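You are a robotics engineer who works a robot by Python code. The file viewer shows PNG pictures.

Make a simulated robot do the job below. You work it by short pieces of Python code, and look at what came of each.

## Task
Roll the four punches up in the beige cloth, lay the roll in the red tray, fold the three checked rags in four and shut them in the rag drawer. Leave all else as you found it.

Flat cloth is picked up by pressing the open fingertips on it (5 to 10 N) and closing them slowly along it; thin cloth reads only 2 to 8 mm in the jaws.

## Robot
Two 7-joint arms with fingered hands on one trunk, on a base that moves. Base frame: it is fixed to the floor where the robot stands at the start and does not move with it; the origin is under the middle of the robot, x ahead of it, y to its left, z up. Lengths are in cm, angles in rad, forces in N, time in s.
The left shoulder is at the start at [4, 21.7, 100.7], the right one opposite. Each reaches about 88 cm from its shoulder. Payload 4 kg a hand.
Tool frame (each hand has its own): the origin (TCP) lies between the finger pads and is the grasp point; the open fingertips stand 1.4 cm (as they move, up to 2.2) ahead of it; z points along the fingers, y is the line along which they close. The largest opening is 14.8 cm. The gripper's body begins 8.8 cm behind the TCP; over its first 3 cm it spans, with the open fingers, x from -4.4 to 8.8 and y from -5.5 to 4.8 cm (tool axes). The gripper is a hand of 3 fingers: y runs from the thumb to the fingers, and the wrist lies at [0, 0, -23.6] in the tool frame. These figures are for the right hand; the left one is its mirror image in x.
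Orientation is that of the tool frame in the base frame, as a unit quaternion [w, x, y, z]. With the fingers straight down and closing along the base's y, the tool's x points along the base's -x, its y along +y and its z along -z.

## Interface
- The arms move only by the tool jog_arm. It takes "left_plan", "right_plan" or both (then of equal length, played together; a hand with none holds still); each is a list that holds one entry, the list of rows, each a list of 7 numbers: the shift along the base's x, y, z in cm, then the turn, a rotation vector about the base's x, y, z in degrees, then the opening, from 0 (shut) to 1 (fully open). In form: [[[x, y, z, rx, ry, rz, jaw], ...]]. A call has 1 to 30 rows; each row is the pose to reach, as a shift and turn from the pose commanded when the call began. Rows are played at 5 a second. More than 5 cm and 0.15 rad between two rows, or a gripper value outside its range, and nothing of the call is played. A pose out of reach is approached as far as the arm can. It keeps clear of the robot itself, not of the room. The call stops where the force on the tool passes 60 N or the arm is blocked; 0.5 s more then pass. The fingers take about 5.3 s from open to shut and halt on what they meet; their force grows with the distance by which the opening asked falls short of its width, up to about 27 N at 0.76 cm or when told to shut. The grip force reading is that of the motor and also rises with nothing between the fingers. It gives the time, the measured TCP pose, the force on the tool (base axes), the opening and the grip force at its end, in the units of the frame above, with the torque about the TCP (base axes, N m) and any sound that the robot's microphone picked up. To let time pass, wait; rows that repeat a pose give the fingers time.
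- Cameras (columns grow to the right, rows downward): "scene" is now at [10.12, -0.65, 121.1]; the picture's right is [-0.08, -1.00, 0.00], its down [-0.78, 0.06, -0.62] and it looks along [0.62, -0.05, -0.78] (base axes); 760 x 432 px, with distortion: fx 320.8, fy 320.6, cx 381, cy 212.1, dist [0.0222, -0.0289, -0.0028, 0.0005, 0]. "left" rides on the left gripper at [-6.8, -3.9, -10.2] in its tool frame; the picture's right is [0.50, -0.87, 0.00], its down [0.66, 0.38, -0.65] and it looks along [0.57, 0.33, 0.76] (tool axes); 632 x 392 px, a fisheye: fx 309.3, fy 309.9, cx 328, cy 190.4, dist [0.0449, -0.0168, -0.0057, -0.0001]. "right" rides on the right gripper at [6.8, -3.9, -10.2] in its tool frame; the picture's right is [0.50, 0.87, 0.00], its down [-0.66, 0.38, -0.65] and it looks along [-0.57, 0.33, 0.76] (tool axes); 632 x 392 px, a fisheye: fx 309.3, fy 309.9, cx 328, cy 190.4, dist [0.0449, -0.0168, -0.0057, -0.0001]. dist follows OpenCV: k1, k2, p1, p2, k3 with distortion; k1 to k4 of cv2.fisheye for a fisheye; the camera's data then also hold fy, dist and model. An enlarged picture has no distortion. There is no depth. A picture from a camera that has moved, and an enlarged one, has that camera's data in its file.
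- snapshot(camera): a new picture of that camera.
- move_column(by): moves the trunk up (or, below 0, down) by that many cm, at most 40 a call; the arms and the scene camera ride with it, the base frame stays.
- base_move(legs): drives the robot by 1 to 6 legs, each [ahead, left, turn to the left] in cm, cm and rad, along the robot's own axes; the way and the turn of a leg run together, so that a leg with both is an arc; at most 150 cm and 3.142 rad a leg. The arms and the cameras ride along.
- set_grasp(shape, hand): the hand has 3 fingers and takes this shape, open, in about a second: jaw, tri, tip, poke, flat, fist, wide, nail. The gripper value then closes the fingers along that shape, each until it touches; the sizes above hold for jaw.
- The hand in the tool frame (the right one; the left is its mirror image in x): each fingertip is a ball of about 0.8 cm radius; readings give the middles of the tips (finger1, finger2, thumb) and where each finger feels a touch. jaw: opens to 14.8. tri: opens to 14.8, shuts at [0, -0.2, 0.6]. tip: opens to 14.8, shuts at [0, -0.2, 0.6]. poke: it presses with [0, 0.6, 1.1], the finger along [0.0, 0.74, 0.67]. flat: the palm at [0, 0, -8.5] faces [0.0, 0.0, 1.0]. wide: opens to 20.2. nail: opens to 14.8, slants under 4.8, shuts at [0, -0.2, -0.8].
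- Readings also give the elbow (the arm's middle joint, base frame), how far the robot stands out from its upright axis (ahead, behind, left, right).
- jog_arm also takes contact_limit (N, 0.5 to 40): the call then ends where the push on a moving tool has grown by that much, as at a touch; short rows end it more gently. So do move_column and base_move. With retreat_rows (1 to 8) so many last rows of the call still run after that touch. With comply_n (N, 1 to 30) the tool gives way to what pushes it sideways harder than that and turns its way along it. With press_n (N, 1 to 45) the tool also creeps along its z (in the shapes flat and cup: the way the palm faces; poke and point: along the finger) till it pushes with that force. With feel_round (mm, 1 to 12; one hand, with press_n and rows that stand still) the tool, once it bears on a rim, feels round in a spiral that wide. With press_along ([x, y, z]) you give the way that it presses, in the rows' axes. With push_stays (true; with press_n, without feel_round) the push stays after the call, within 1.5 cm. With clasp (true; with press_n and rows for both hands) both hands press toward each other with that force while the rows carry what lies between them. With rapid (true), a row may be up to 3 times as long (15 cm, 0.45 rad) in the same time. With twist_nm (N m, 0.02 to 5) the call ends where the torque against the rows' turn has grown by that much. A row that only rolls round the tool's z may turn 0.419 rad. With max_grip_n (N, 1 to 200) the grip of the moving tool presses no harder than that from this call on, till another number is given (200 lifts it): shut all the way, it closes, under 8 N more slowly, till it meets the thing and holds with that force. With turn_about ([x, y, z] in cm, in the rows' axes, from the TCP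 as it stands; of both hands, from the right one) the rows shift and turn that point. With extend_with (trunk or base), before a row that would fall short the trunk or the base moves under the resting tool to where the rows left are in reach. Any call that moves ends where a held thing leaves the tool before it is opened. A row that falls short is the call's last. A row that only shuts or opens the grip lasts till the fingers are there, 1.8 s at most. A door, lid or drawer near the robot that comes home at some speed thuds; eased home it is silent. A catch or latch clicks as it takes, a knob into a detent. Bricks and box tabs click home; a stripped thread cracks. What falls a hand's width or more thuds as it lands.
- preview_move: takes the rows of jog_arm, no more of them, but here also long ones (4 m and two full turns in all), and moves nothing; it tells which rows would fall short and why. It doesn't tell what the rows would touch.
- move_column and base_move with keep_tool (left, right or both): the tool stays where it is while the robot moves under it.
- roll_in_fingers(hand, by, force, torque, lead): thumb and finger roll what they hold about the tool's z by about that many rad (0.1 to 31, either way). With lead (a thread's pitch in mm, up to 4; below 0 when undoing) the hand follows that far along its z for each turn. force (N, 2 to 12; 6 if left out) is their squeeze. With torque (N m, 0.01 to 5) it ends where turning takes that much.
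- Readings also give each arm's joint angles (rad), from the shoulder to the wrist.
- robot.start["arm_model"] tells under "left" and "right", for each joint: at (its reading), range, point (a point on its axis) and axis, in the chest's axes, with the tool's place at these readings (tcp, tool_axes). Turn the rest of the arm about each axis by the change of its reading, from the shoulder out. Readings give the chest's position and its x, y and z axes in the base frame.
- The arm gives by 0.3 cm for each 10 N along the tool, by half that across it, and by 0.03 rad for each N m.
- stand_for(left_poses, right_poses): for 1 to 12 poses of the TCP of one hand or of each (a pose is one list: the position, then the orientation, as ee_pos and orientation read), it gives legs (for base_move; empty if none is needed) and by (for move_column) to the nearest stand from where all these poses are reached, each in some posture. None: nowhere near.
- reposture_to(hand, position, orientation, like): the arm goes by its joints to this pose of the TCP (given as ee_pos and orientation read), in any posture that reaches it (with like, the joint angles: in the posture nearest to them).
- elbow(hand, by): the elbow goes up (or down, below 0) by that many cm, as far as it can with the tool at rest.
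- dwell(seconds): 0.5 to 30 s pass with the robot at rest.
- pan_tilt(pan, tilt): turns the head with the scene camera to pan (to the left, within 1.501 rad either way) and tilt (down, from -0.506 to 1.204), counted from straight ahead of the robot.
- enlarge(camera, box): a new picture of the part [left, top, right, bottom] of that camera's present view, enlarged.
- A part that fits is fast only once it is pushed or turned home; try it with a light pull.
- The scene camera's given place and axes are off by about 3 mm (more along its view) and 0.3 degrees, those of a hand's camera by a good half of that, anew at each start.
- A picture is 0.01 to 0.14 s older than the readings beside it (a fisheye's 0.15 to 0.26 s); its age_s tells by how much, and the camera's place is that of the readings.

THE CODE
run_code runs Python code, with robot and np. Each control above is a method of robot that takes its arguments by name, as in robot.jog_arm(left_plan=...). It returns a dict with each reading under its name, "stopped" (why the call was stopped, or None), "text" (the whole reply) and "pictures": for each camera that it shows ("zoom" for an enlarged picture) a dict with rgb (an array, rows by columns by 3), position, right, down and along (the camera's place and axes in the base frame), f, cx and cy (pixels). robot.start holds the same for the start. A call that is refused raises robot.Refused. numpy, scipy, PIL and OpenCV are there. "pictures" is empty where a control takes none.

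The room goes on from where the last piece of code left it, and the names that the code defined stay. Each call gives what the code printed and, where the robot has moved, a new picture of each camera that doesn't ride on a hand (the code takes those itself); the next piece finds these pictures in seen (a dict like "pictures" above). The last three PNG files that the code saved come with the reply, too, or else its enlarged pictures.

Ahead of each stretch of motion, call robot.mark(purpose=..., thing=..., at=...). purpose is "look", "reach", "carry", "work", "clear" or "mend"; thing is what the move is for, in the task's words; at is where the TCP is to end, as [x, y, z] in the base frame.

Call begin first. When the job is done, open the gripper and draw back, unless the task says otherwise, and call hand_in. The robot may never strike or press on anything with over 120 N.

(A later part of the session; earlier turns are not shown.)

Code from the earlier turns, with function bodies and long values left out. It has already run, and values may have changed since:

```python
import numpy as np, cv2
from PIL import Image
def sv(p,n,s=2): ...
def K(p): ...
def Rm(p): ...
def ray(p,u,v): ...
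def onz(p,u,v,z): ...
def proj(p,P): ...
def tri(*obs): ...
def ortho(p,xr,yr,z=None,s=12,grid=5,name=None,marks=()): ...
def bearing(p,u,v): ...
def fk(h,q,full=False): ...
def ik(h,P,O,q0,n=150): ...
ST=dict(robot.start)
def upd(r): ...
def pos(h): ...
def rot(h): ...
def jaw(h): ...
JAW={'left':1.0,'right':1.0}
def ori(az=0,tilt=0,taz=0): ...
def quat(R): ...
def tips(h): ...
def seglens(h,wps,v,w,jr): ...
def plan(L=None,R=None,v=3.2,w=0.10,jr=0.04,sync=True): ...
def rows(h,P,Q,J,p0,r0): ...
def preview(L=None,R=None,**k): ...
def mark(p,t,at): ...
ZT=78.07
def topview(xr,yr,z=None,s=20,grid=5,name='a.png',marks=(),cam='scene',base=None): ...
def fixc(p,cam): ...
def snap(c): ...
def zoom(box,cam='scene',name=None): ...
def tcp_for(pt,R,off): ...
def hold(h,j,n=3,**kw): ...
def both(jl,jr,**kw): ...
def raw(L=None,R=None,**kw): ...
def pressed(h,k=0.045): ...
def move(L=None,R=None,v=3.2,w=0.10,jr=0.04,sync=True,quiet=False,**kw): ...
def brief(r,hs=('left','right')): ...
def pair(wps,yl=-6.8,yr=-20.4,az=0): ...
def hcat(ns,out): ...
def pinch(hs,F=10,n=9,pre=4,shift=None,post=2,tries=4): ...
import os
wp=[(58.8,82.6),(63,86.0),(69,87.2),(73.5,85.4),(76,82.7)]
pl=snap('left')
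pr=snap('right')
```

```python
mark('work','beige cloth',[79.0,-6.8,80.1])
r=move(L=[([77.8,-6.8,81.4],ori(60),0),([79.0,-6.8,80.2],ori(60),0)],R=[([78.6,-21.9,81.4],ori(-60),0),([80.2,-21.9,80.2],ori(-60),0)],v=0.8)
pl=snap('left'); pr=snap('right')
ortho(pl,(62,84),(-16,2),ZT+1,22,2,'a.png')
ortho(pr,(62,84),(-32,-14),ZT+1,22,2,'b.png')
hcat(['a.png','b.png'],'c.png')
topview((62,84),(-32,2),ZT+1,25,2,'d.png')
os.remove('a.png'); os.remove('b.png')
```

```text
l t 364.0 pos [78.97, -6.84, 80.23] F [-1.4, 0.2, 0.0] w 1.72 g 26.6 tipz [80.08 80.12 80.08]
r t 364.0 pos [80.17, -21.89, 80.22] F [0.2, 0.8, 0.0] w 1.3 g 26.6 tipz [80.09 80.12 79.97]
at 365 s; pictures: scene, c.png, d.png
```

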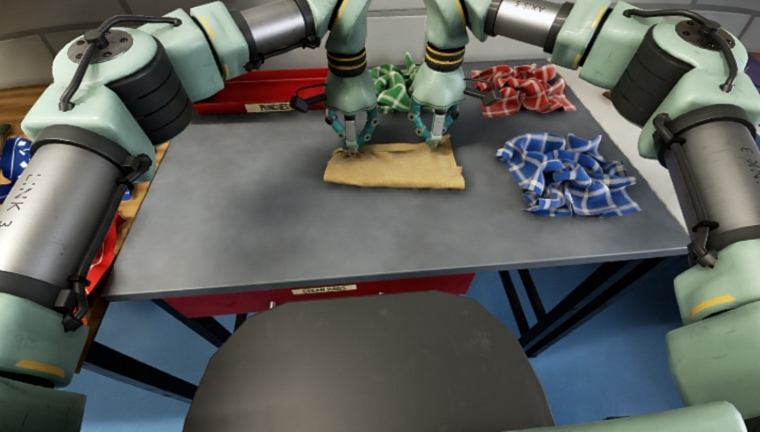

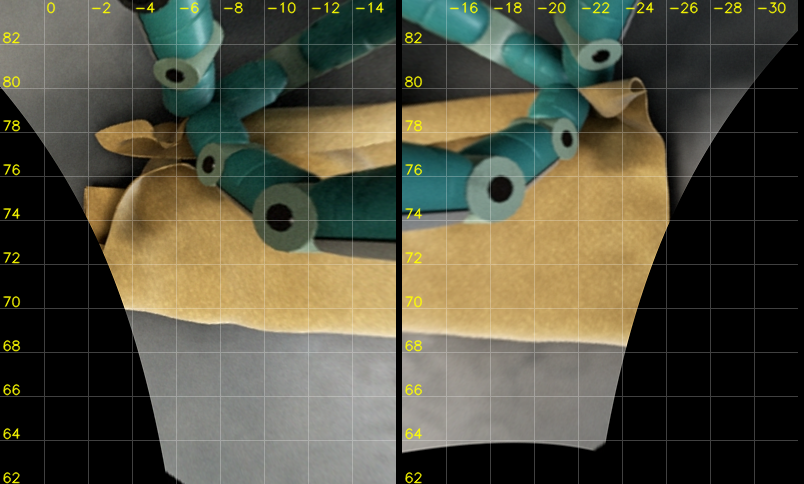

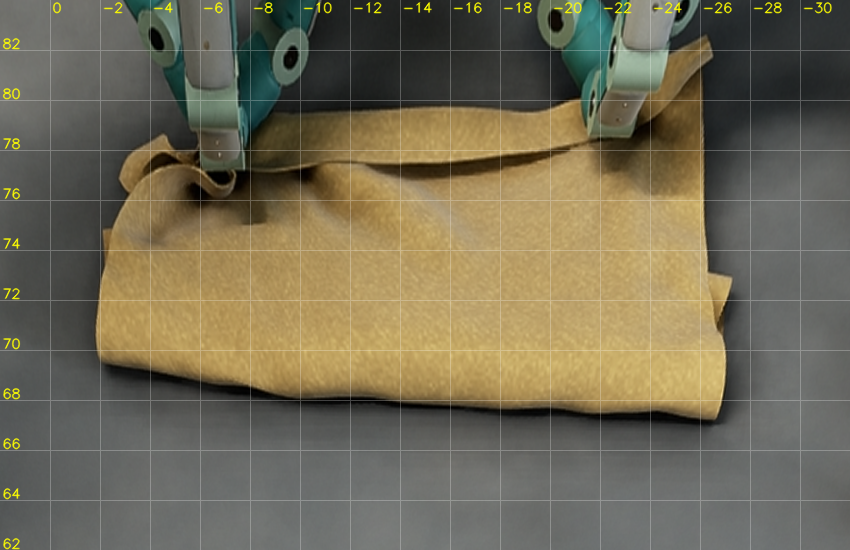

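```python
mark('work','beige cloth',[82.0,-21.9,80.0])
r=move(L=[([79.2,-6.8,80.0],ori(60),0)],R=[([82.0,-21.9,80.0],ori(-60),0)],v=0.8)
mark('clear','beige cloth',[84,-6.8,82.5])
JAW['left']=JAW['right']=0.09
r=move(L=[([80.0,-6.8,79.7],ori(60),0.17,3),([82.0,-6.8,79.65],ori(60),0.22,3),([84.0,-6.8,79.7],ori(60),0.24,2),([84.0,-6.3,83],ori(55),0.28,3)],
       R=[([82.8,-21.9,79.7],ori(-60),0.17,3),([84.6,-21.9,79.65],ori(-60),0.22,3),([85.8,-21.9,79.7],ori(-60),0.24,2),([85,-22.4,83],ori(-55),0.28,3)],v=1.0)
pl=snap('left'); pr=snap('right')
sv(pl,'a.png',1); sv(pr,'b.png',1)
hcat(['a.png','b.png'],'c.png')
topview((62,88),(-32,2),ZT+1,25,2,'d.png')
os.remove('a.png'); os.remove('b.png')
```

```text
l t 365.9 pos [79.25, -6.82, 79.97] F [-1.1, 0.4, -0.1] w 1.72 g 27.5 tipz [79.82 79.86 79.82]
r t 365.9 pos [82.02, -21.89, 79.98] F [-0.1, 0.9, 0.1] w 1.3 g 26.7 tipz [79.85 79.88 79.73]
l t 369.7 pos [83.83, -6.3, 83.0] F [0.3, 0.8, -1.1] w 4.05 g 0.0 tipz [82.34 82.44 82.47]
r t 369.7 pos [84.9, -22.37, 83.04] F [1.2, 0.2, 0.0] w 4.2 g 0.1 tipz [82.42 82.38 82.38]
at 370 s; pictures: scene, c.png, d.png
```

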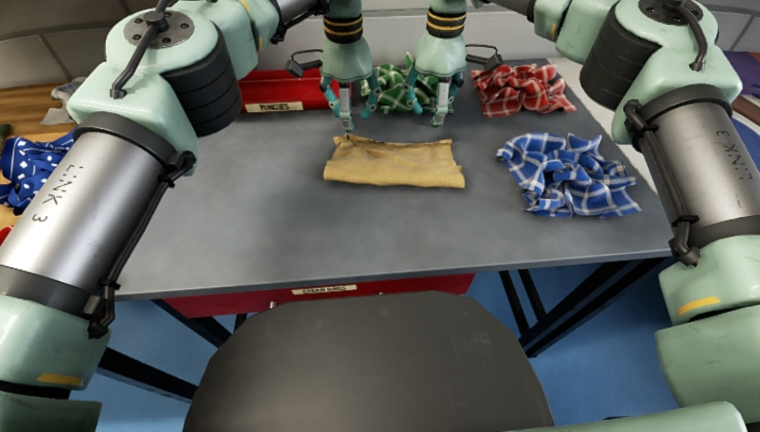

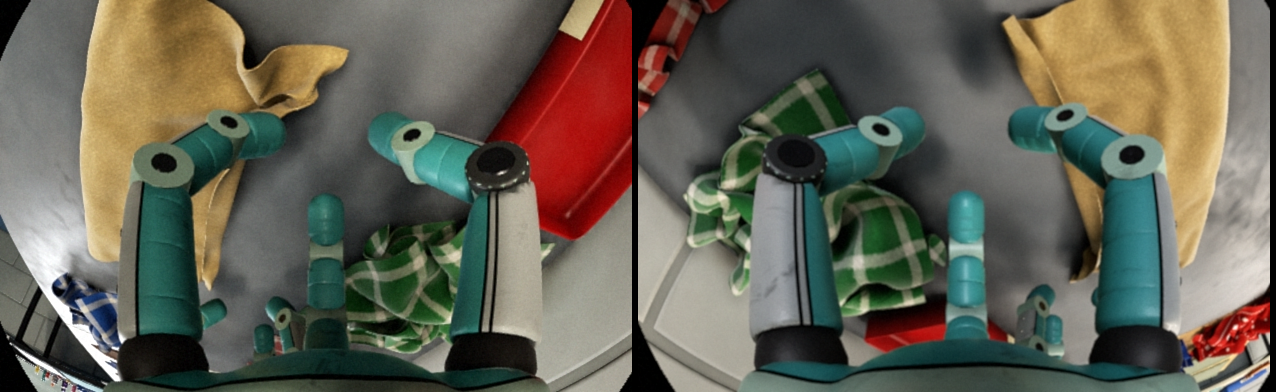

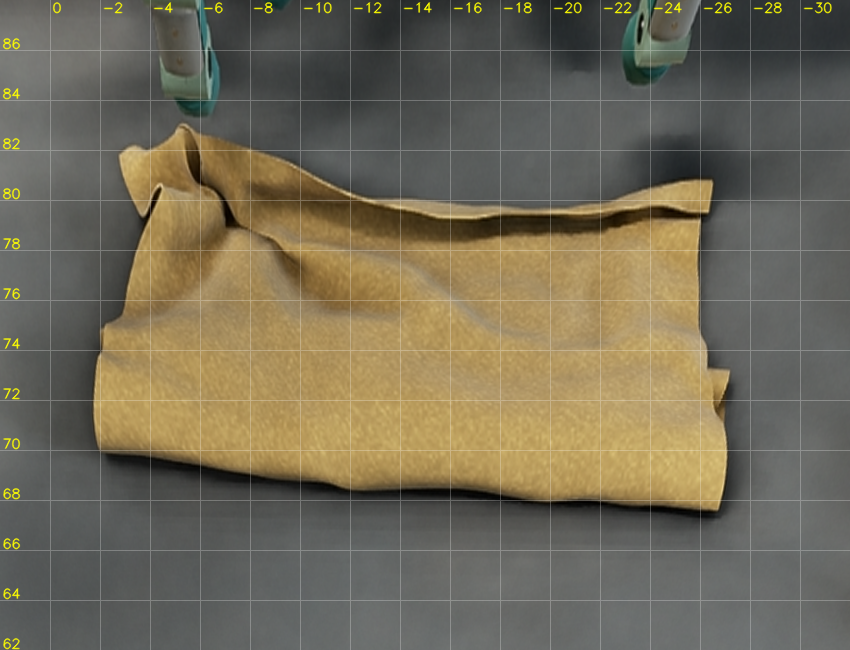

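```python
mark('reach','roll',[72.7,-2.7,82.6])
r=move(L=[([79,-3.5,84.5],ori(10),0.42),([72.8,-2.7,82.8],ori(-34),0.54)],R=[([79,-25,84.5],ori(-15),0.42),([70.9,-25.9,82.8],ori(26),0.54)],v=1.5,w=0.13)
pl=snap('left'); pr=snap('right')
tl=[tuple(t[:2]) for t in tips('left')]; tr=[tuple(t[:2]) for t in tips('right')]
ortho(pl,(62,84),(-14,4),ZT+0.7,22,2,'a.png',tl)
ortho(pr,(62,84),(-34,-16),ZT+0.7,22,2,'b.png',tr)
hcat(['a.png','b.png'],'c.png')
sv(pl,'a.png',1); sv(pr,'b.png',1)
hcat(['a.png','b.png'],'d.png')
os.remove('a.png'); os.remove('b.png')
print(tl,tr)
```

```text
l t 373.4 pos [72.89, -2.64, 82.82] F [-0.9, 0.7, -0.4] w 7.94 g 0.0 tipz [82.21 82.21 82.27]
r t 373.4 pos [70.98, -25.93, 82.83] F [0.8, 0.5, 0.0] w 7.99 g 0.1 tipz [82.17 82.26 82.18]
[(np.float64(73.14151978040336), np.float64(2.16330071194847)), (np.float64(68.57186534100401), np.float64(-4.705793381890279)), (np.float64(76.86090123453086), np.float64(-5.334959040705206))] [(np.float64(70.66615804327188), np.float64(-30.78772469029709)), (np.float64(66.92064697720159), np.float64(-23.213429556406794)), (np.float64(75.24473306475575), np.float64(-23.769649315167165))]
at 373 s; pictures: scene, c.png, d.png
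```

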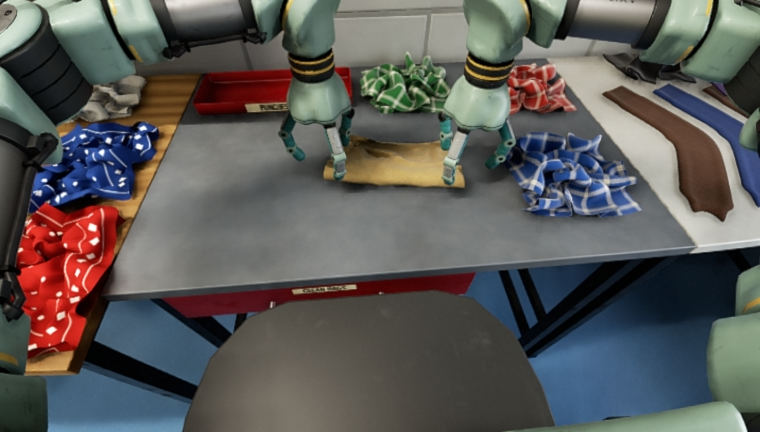

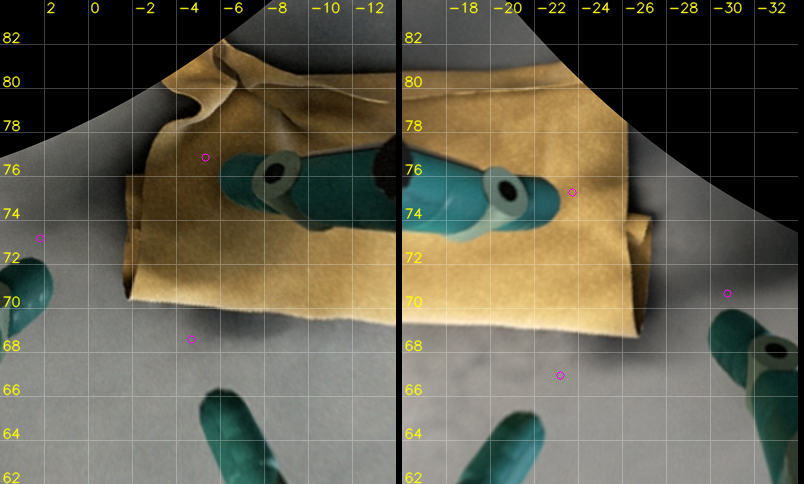

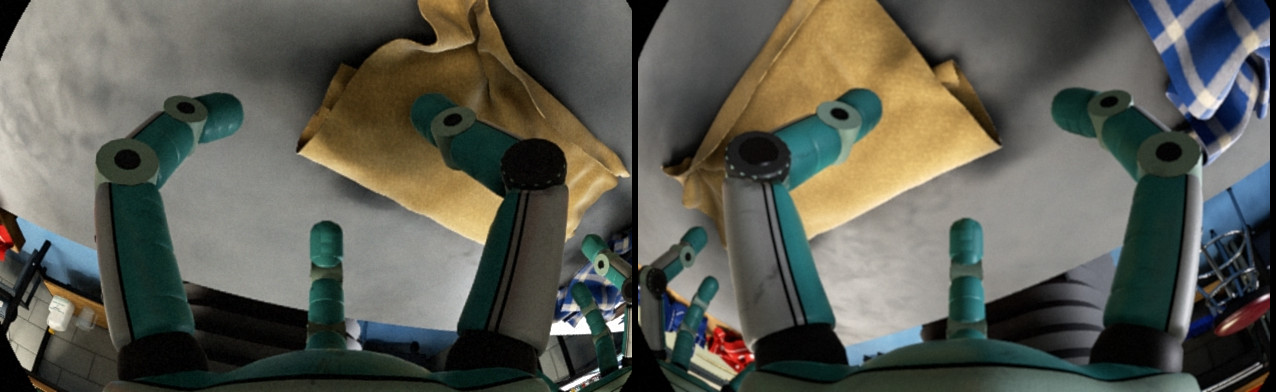

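```python
mark('reach','roll',[73.2,-2.3,79.6])
r=move(L=[([73.2,-2.3,79.62],ori(-32),0.54)],R=[([71.6,-26.3,79.75],ori(28),0.54)],v=1.2)
mark('work','roll',[73.1,-4.1,79.3])
r=pinch(['left'],n=20,shift={'left':[-0.1,-1.8,0]})
pl=snap('left'); pr=snap('right')
sv(pl,'a.png',1); sv(pr,'b.png',1)
hcat(['a.png','b.png'],'d.png')
os.remove('a.png'); os.remove('b.png')
z=zoom([290,100,510,230],name='z.png')
```

```text
l t 374.5 pos [73.14, -2.36, 79.63] F [-0.1, 0.1, -0.2] w 7.94 g 0.1 tipz [78.99 79.04 79.09]
r t 374.5 pos [71.56, -26.32, 79.71] F [0.8, 1.2, 0.4] w 7.99 g 0.1 tipz [79.04 79.16 79.05]
l t 385.5 pos [73.1, -4.04, 79.2] F [-0.1, 3.8, 10.6] w 1.94 g 27.0 tipz [79.09 78.98 79.01]
left [[-0.76, 0.41, 0.11], [0.79, 0.53, 0.22], [0.05, -0.97, 0.19]]
at 386 s; pictures: scene, d.png, z.png
```

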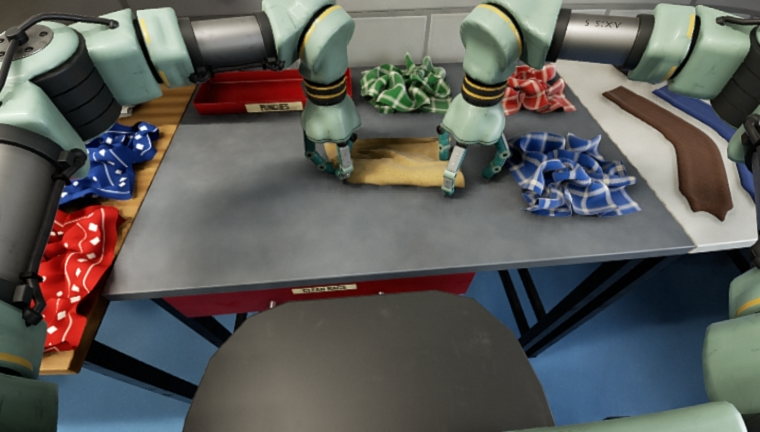

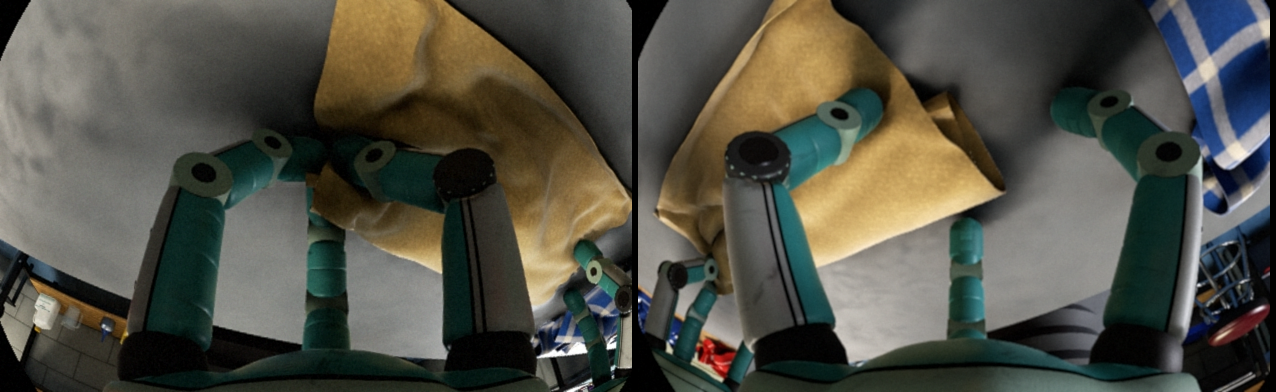

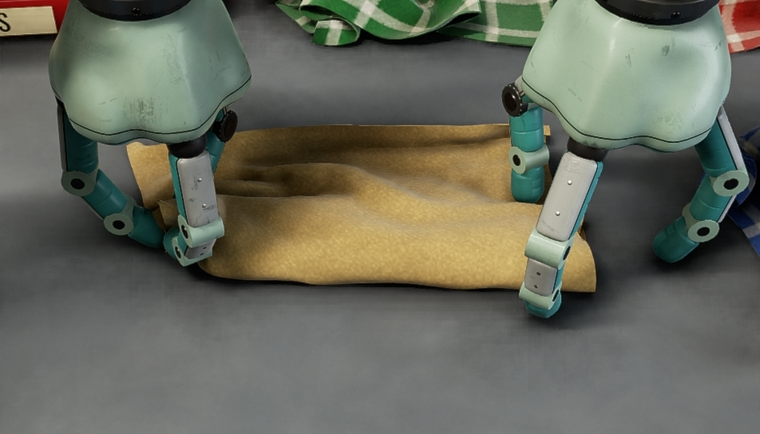

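```python
tr=[tuple(t[:2]) for t in tips('right')]
ortho(pr,(62,84),(-34,-16),ZT+0.7,22,2,'b.png',tr)
mark('work','roll',[71.5,-24.5,79.3])
r=pinch(['right'],n=20,shift={'right':[0.0,1.8,0]})
pr=snap('right')
sv(pr,'r.png',1.5)
z=zoom([290,100,510,230],name='z.png')
```

```text
r t 397.9 pos [71.56, -24.61, 79.12] F [1.6, -3.7, 10.4] w 1.87 g 27.2 tipz [79.01 79.07 78.98]
right [[0.75, 0.55, 0.1], [-0.7, 0.55, 0.05], [-0.03, -1.0, 0.15]]
at 398 s; pictures: scene, b.png, r.png, z.png
```

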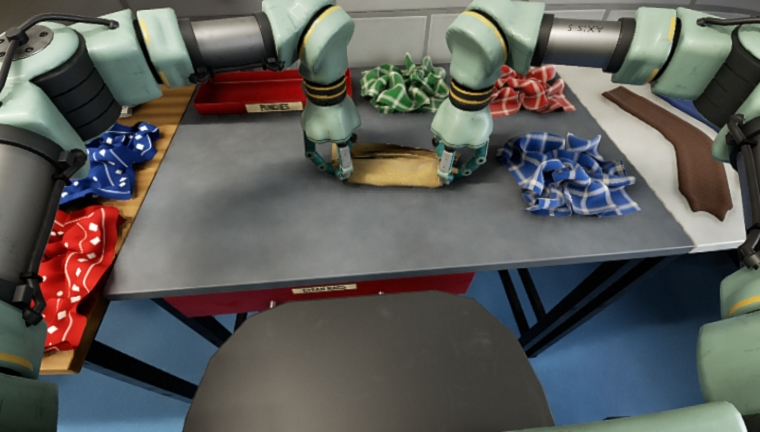

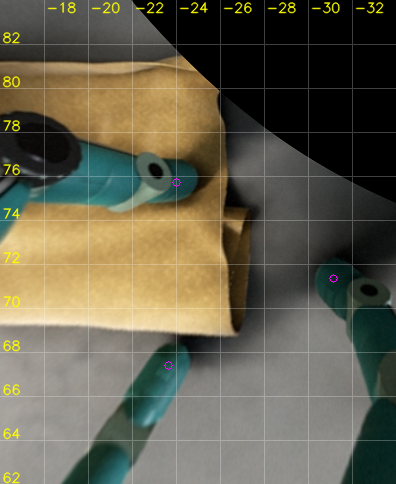

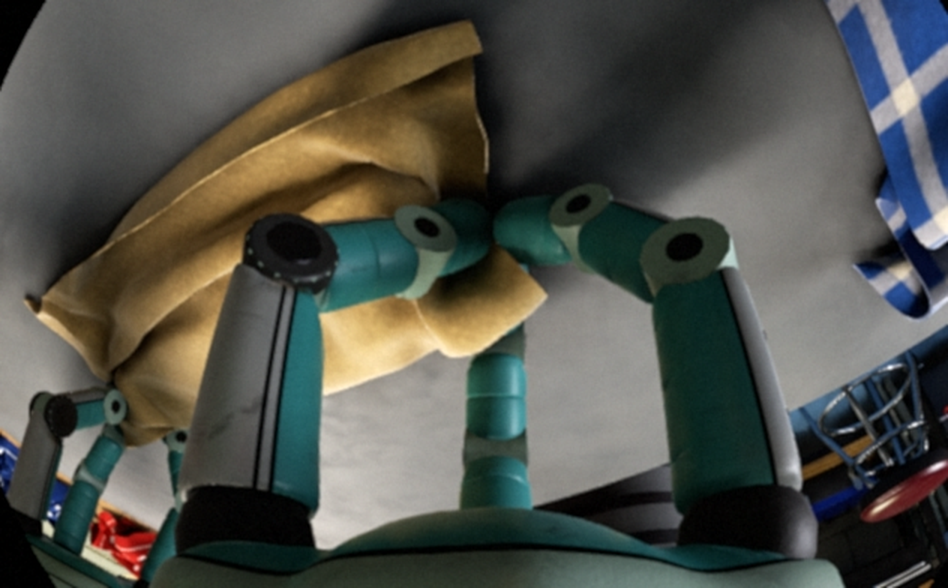

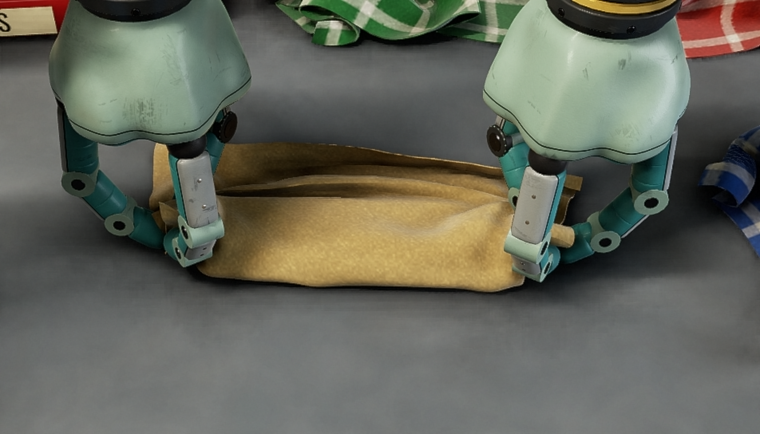

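```python
mark('carry','roll',[73.1,-4.1,82.6])
r=move(L=[([73.1,-4.15,82.6],ori(-32),0)],R=[([71.55,-24.5,82.6],ori(28),0)],v=0.6)
pl=snap('left'); pr=snap('right')
sv(pl,'l.png',1.5); sv(pr,'r.png',1.5)
z=zoom([290,100,510,230],name='z.png')
```

```text
l t 400.3 pos [73.09, -4.23, 82.59] F [-0.3, -0.5, -3.6] w 1.85 g 27.0 tipz [82.33 82.37 82.4 ]
r t 400.3 pos [71.58, -24.35, 82.49] F [1.1, 1.0, -2.6] w 1.76 g 27.5 tipz [82.28 82.26 82.25]
at 401 s; pictures: scene, l.png, r.png, z.png
```

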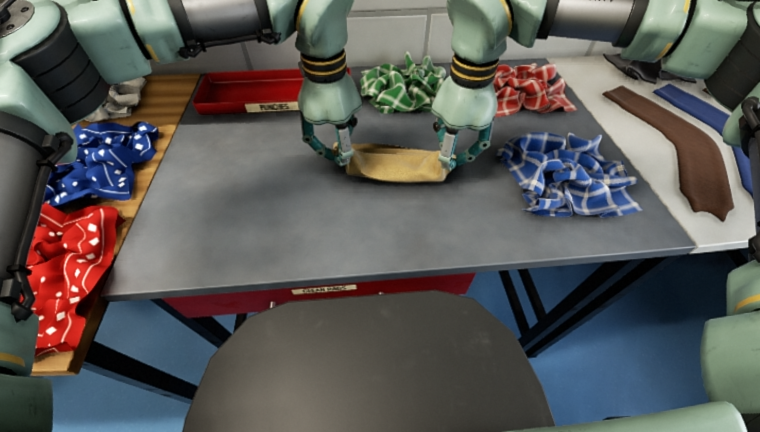

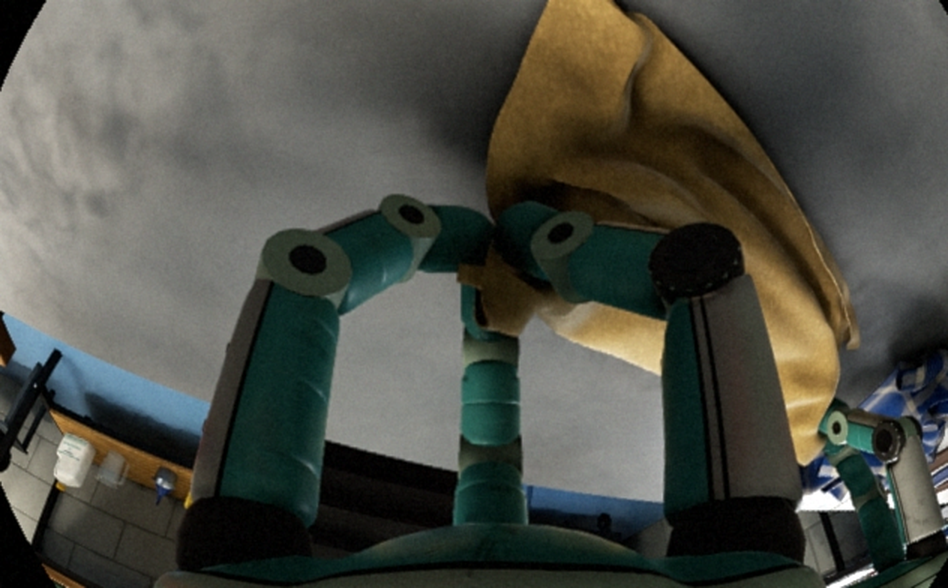

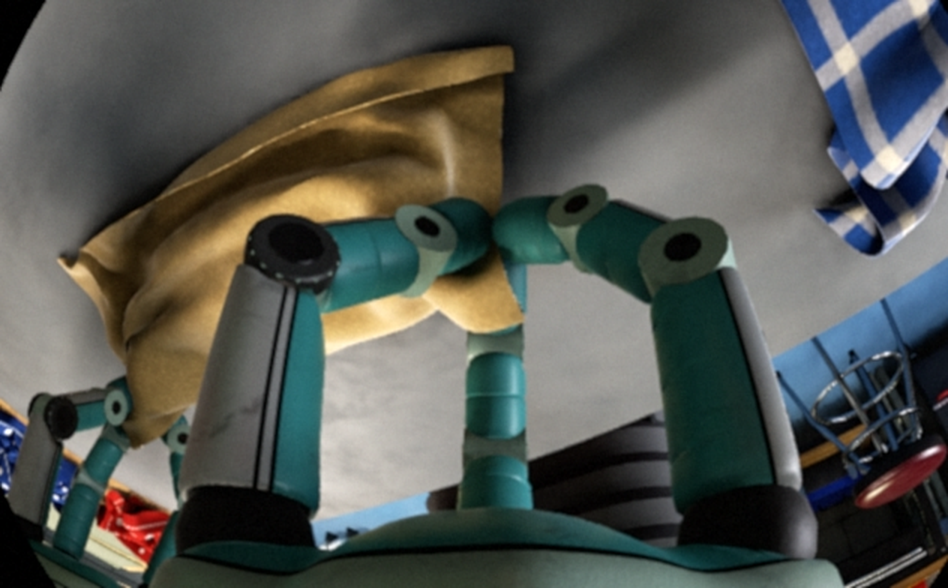

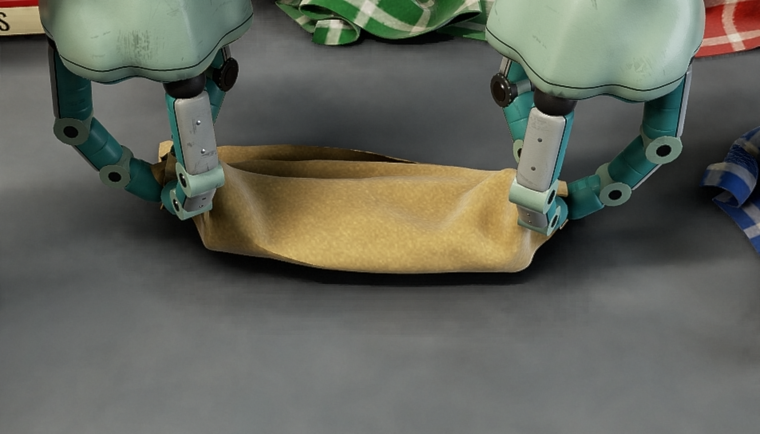

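```python
def rollpose(cx,cy,z,tilt,az=3.8,half=10.15,tazR=None,tazL=None,jaw=0):
    a=np.radians(az);u=np.array([-np.sin(a),np.cos(a),0]);c=np.array([cx,cy,z])
    return (c+half*u,ori(-32+az+4.4,tilt,az if tazL is None else tazL),jaw),(c-half*u,ori(28+az+4.4,tilt,az if tazR is None else tazR),jaw)
print(np.linalg.norm(pos('left')-pos('right')))
mark('carry','roll',[77,-0.5,85.8])
w=[rollpose(73.5,-13.6,84.8,0,az=-2),rollpose(78,-11,85.8,4,az=3.8)]
r=move(L=[a[0] for a in w],R=[a[1] for a in w],v=1.2)
mark('carry','roll',[78,12,85.8])
r=upd(robot.base_move(legs=[[1.5,13,0]]));print(r['text'])
pl=snap('left'); pr=snap('right')
sv(pl,'l.png',1.5); sv(pr,'r.png',1.5)
```

```text
20.176830771952268
l t 403.6 pos [77.33, -0.89, 85.79] F [-0.6, -0.7, -3.7] w 1.69 g 27.3 tipz [85.53 85.61 85.66]
r t 403.6 pos [78.66, -21.17, 85.81] F [0.3, 1.1, -2.5] w 1.74 g 27.3 tipz [85.51 85.52 85.63]
clock: 409.3
left_ee_pos: [77.99, 10.38, 85.79]
left_orientation: [0.031, -0.545, 0.838, -0.017]
left_force: [0.0, -0.3, -3.9]
left_torque: [-0.05, -0.04, -0.03]
left_gripper_width: 1.69
left_grasp_force: 27.0
left_shape: jaw
left_fingertips: [[-0.67, 0.38, 0.26], [0.86, 0.45, 0.12], [0.05, -0.97, 0.19]]
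left_joint angles: [1.831, 0.278, -1.712, 1.33, -1.965, 1.85, -0.028]
left_elbow: [57.7, 31.6, 109.1]
right_ee_pos: [79.2, -9.91, 85.72]
right_orientation: [-0.016, 0.89, -0.454, 0.032]
right_force: [0.2, 0.5, -2.7]
right_torque: [0.04, 0.03, 0.02]
right_gripper_width: 1.74
right_grasp_force: 27.0
right_shape: jaw
right_fingertips: [[0.71, 0.34, 0.31], [-0.69, 0.5, 0.23], [-0.06, -0.91, 0.23]]
right_joint angles: [1.866, 0.44, -1.775, 1.419, -1.93, 1.812, -0.187]
right_elbow: [59.5, -31.8, 109.7]
trunk travel left (down, up): [-17.3, 33.3]
robot x, y, heading: [20.75, 0.72, 0.057]
stands out: [67.0, 28.0, 36.0, 42.0]
chest position: [21.18, 0.56, 100.22]
chest axes: [[0.9983, 0.0585, -0.006], [-0.0585, 0.9983, 0.0004], [0.006, 0.0, 1.0]]
head pan, tilt: [-0.082, 0.897]
stops so far: 1
stopped in leg 1: the robot was blocked (the scanner: something stands in an arm's way); the commanded pose is now the measured one
at 410 s; pictures: scene, l.png, r.png
```

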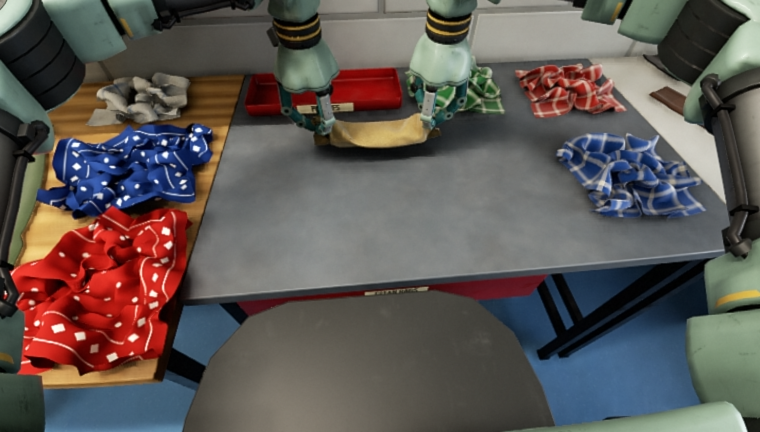

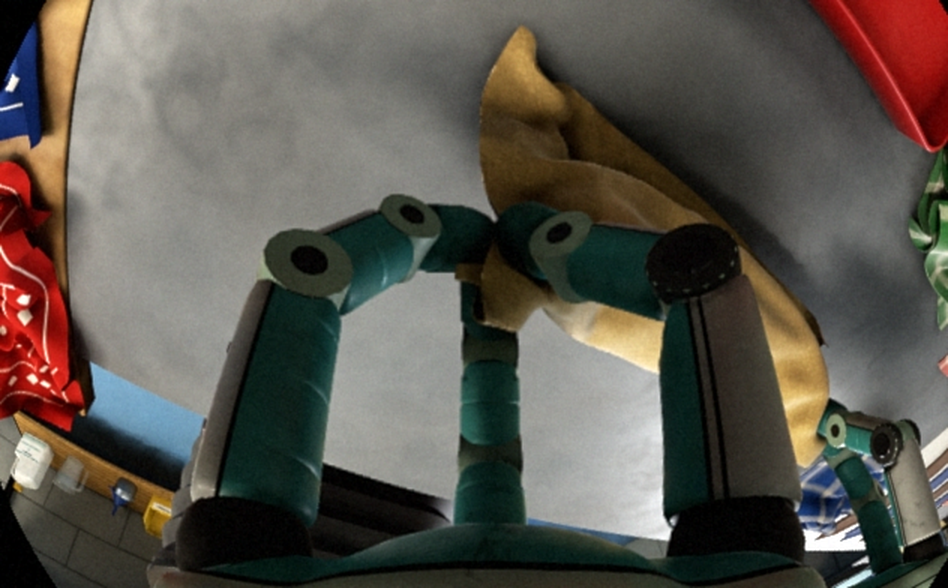

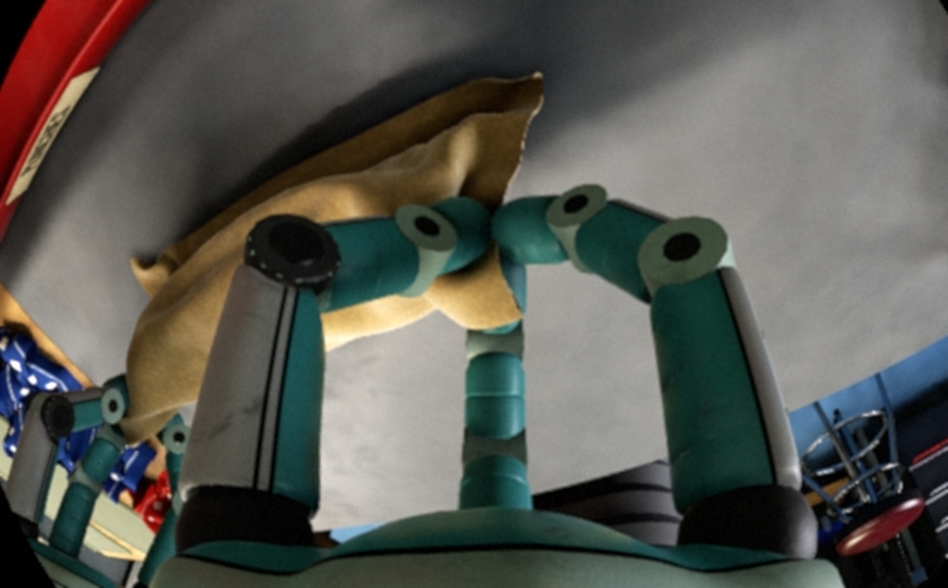

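```python
ps=snap('scene')
z=zoom([235,50,455,170],name='z.png')
topview((84,112),(-12,34),81.2,20,2,'d.png')
zl=zoom([280,0,632,260],'left','zl.png')
print(z['rgb'].shape,zl['rgb'].shape)
```

```text
(434, 760, 3) (632, 632, 3)
at 413 s; pictures: z.png, d.png, zl.png
```

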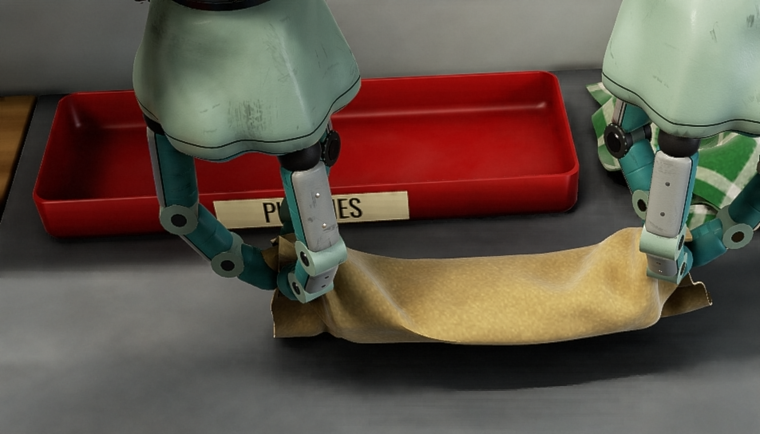

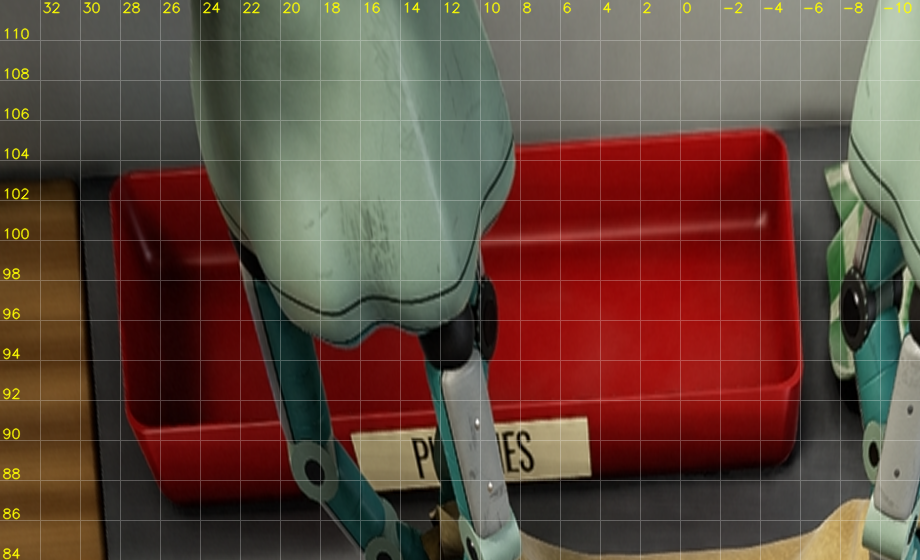

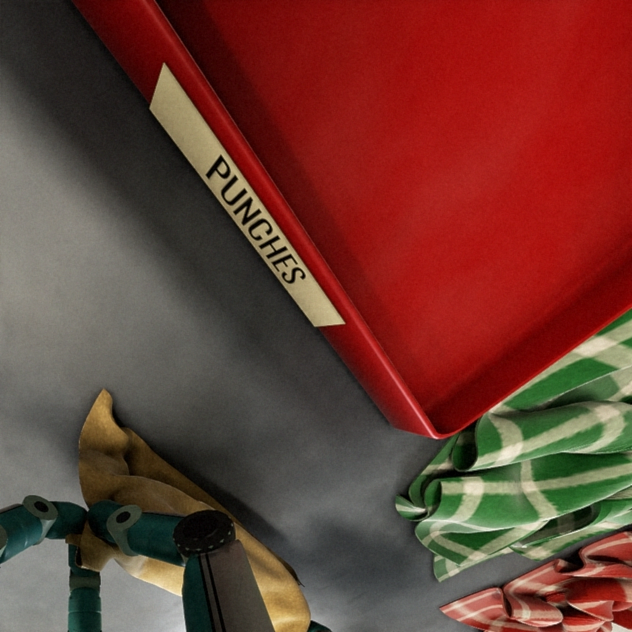

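```python
print(tri((z,273,336),(zl,106,390)))
print(tri((z,712,305),(pr,540/1.5,73/1.5)))
# tray corner near-right
print(tri((z,576,172),(zl,441,437)))
for u,v in [(500,345),(340,340),(650,325)]:
    print([onz(z,u,v,zz).round(1) for zz in (82,82.5,83,83.5)])
w=[rollpose(84,9,86.5,14,tazR=10),rollpose(89,10.6,86,22,tazR=14),rollpose(95,11,85.5,30,tazR=16),rollpose(97.3,11.1,82,33,tazR=16)]
preview(L=[a[0] for a in w],R=[a[1] for a in w]);
```

```text
(array([82.95, 12.41, 76.9 ]), [0.36, 0.36])
(array([ 81.98, -13.02,  79.39]), [0.2, 0.2])
(array([93.39, -5.91, 80.8 ]), [0.11, 0.11])
[array([75.7, -0.8, 82. ]), array([75.1, -0.8, 82.5]), array([74.5, -0.7, 83. ]), array([73.9, -0.7, 83.5])]
[array([76.2,  7.7, 82. ]), array([75.7,  7.6, 82.5]), array([75.1,  7.5, 83. ]), array([74.5,  7.4, 83.5])]
[array([77.1, -8.8, 82. ]), array([76.5, -8.7, 82.5]), array([75.9, -8.6, 83. ]), array([75.3, -8.5, 83.5])]
9 rows: every row is in reach
left fingertips at the last pose, as now bent (base frame): [[96.6, 22.0, 81.8], [96.1, 20.7, 81.4], [97.5, 20.8, 82.3]]
right fingertips at the last pose, as now bent (base frame): [[98.2, 0.1, 81.8], [97.4, 1.2, 81.5], [98.7, 1.4, 82.3]]
at 415 s; pictures: scene
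```

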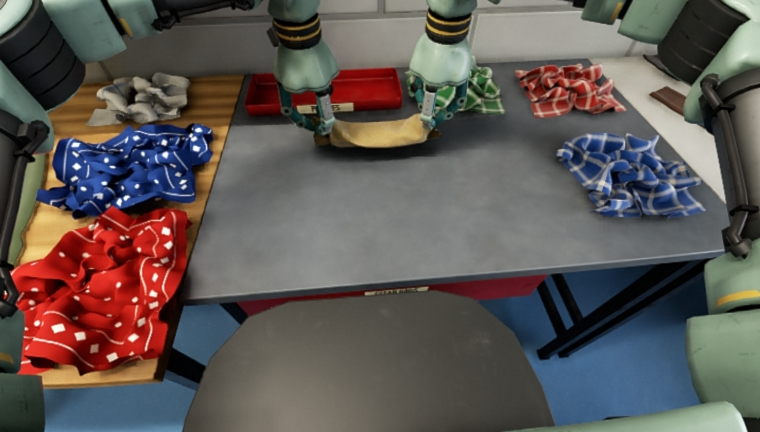

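```python
w2=[rollpose(94.3,10.9,86.6,27,tazR=14),rollpose(95.5,11,85.2,31,tazR=15),rollpose(98.6,11.2,83.4,38,tazR=16),rollpose(98.6,11.2,82.7,38,tazR=16)]
w=[rollpose(81.5,6.5,87.0,8,tazR=8),rollpose(86.5,10.2,87.3,14,tazR=12),rollpose(92.3,10.8,87.2,22,tazR=14)]
preview(L=[a[0] for a in w+w2],R=[a[1] for a in w+w2],v=1.5)
mark('carry','roll',list(w[-1][0][0].round(1)))
r=move(L=[a[0] for a in w],R=[a[1] for a in w],v=1.5)
pl=snap('left'); pr=snap('right')
sv(pl,'l.png',1.5); sv(pr,'r.png',1.5)
z=zoom([225,20,445,145],name='z.png')
```

```text
19 rows: every row is in reach
left fingertips at the last pose, as now bent (base frame): [[97.9, 22.1, 82.5], [97.4, 20.8, 82.0], [98.7, 20.9, 83.1]]
right fingertips at the last pose, as now bent (base frame): [[99.6, 0.2, 82.5], [98.7, 1.4, 82.1], [99.9, 1.5, 83.1]]
STOPPED: stopped in row 5 (left hand): the arm was blocked (forearm on something outside); the commanded pose is now the measured one
the left forearm leant on something, up to 64 N | hardest press of base, trunk or arm so far: 63 N | stops so far: 2
l t 419.6 pos [77.38, 11.48, 86.18] F [-0.3, 1.7, -3.6] w 1.69 g 27.1 tipz [86.01 85.97 86.06]
r t 419.6 pos [80.56, -6.46, 86.41] F [1.1, 0.2, -2.2] w 1.72 g 26.6 tipz [86.25 86.14 86.25]
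at 421 s; hardest press of base, trunk or arm so far: 63 N; pictures: scene, l.png, r.png, z.png
```

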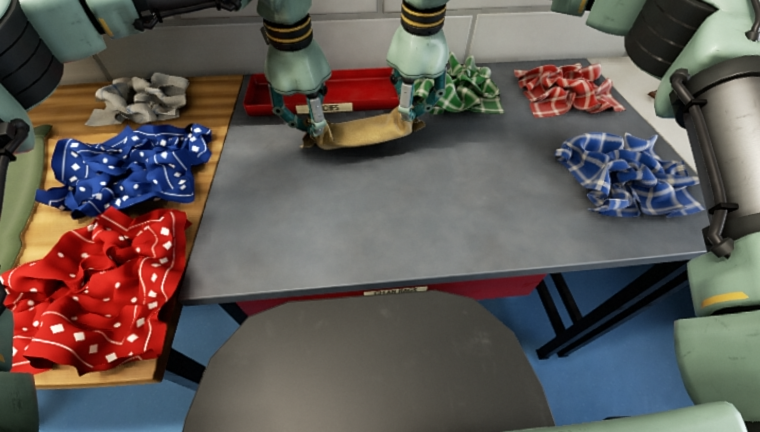

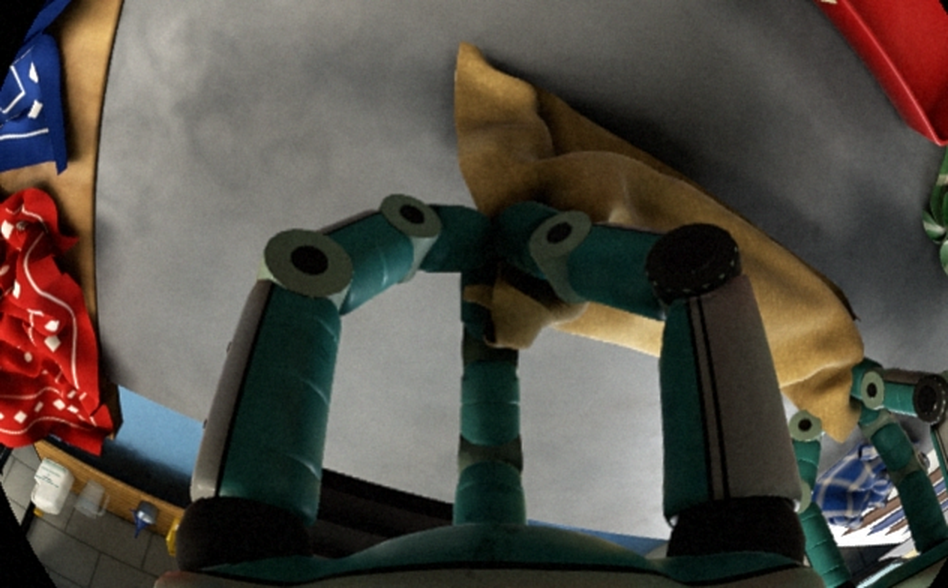

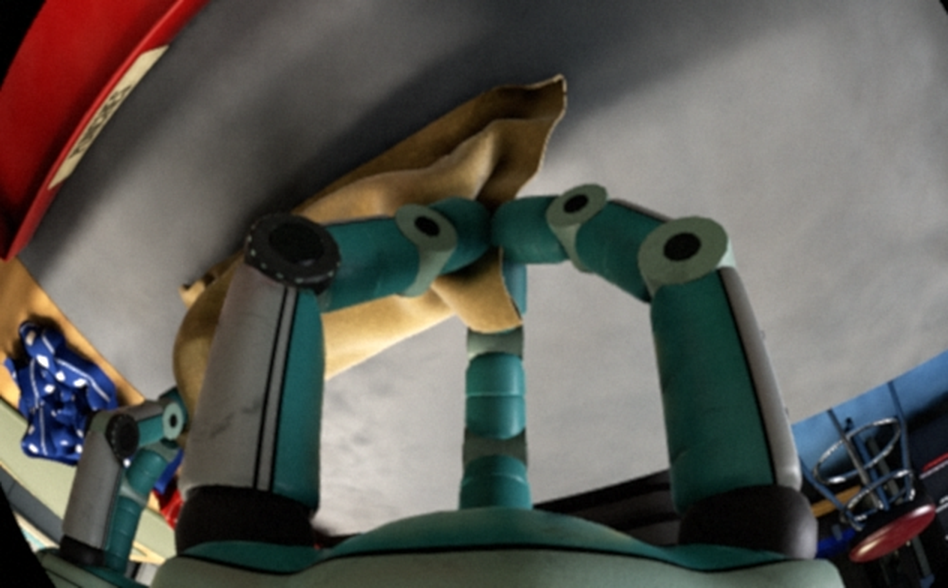

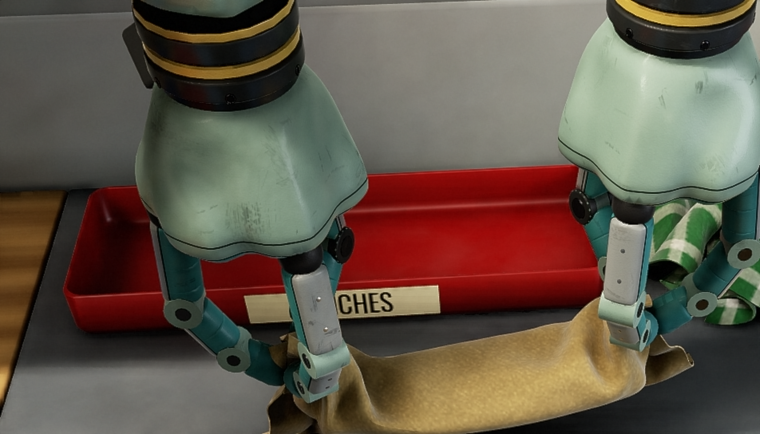

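```python
print(ST['left_elbow'],ST['left_joint angles'],ST['right_elbow'])
mark('look','obstacle beside the left arm',list(pos('left')))
r=upd(robot.pan_tilt(pan=0.55,tilt=0.3))
p=snap('scene'); sv(p,'s.png',1.6)
print(p['position'],p['along'])
```

```text
[57.1, 33.0, 109.7] [1.85, 0.319, -1.721, 1.407, -1.977, 1.834, -0.038] [60.3, -28.6, 110.0]
[ 30.32   5.55 125.85] [ 0.7829  0.5445 -0.3011]
at 422 s; hardest press of base, trunk or arm so far: 63 N; pictures: scene, s.png
```

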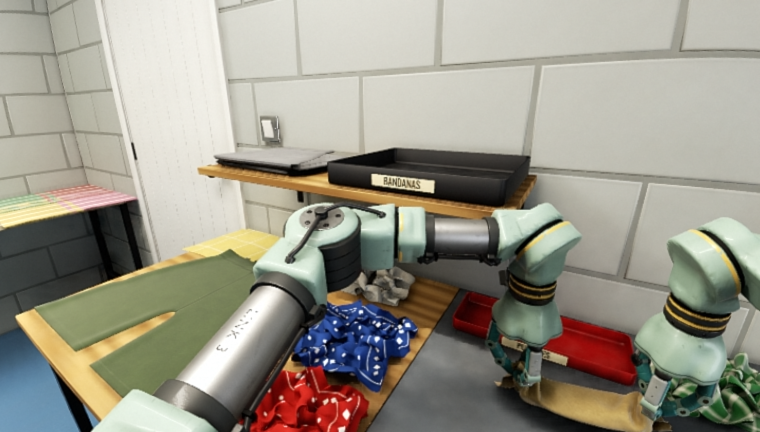

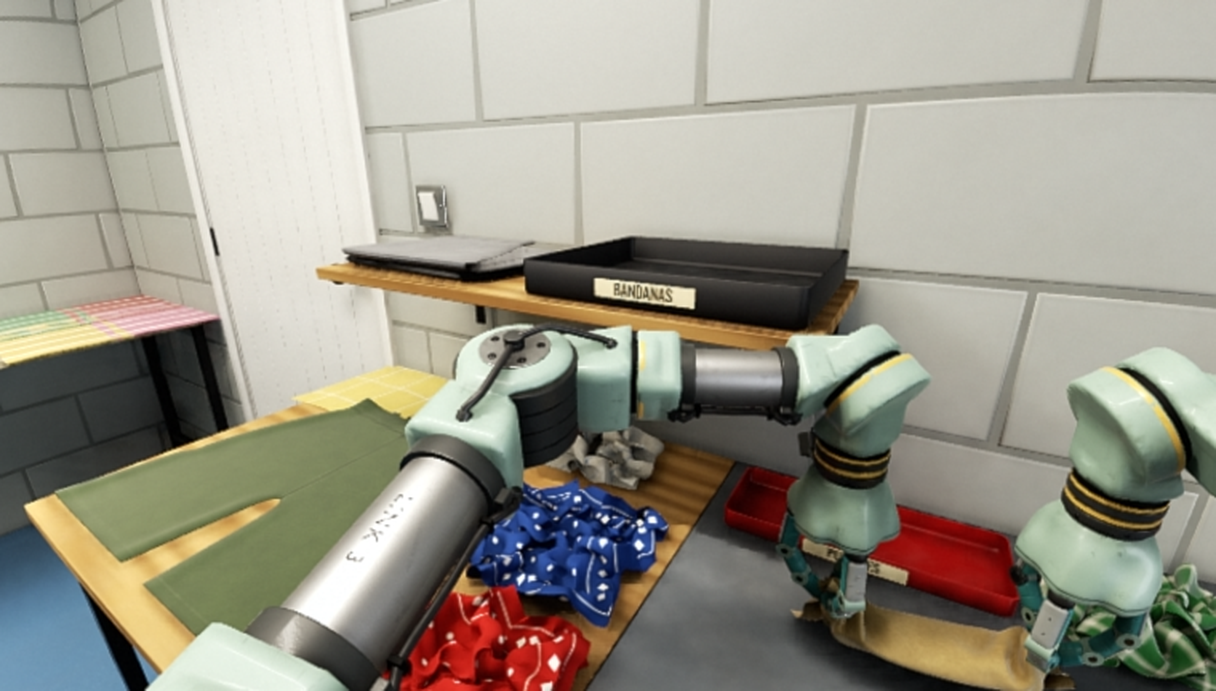

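```python
z=zoom([430,130,610,260],name='z.png')
z2=zoom([180,130,460,260],name='z2.png')
import inspect
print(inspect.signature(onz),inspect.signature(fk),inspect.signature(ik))
def ray(p,u,v):
    a=onz(p,u,v,0.0); o=np.array(p['position'],float); d=a-o
    d/=np.linalg.norm(d)
    return o,d
# wall base line from table/wall junction
for u,v in [(737/1.6,463/1.6),(1000/1.6,530/1.6)]: print(onz(p,u,v,ZT))
print(robot.start.keys())
Image.fromarray(robot.start['pictures']['scene']['rgb']).save('st.png')
```

```text
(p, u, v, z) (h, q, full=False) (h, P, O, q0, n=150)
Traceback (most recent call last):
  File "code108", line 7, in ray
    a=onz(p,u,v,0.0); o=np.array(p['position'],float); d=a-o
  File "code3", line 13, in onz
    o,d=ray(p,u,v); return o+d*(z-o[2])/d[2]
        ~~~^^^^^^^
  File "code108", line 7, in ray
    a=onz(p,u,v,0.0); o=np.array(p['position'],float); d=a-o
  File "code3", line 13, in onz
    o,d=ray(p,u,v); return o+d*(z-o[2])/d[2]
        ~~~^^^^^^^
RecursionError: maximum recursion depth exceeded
at 425 s; hardest press of base, trunk or arm so far: 63 N; pictures: z.png, z2.png
```

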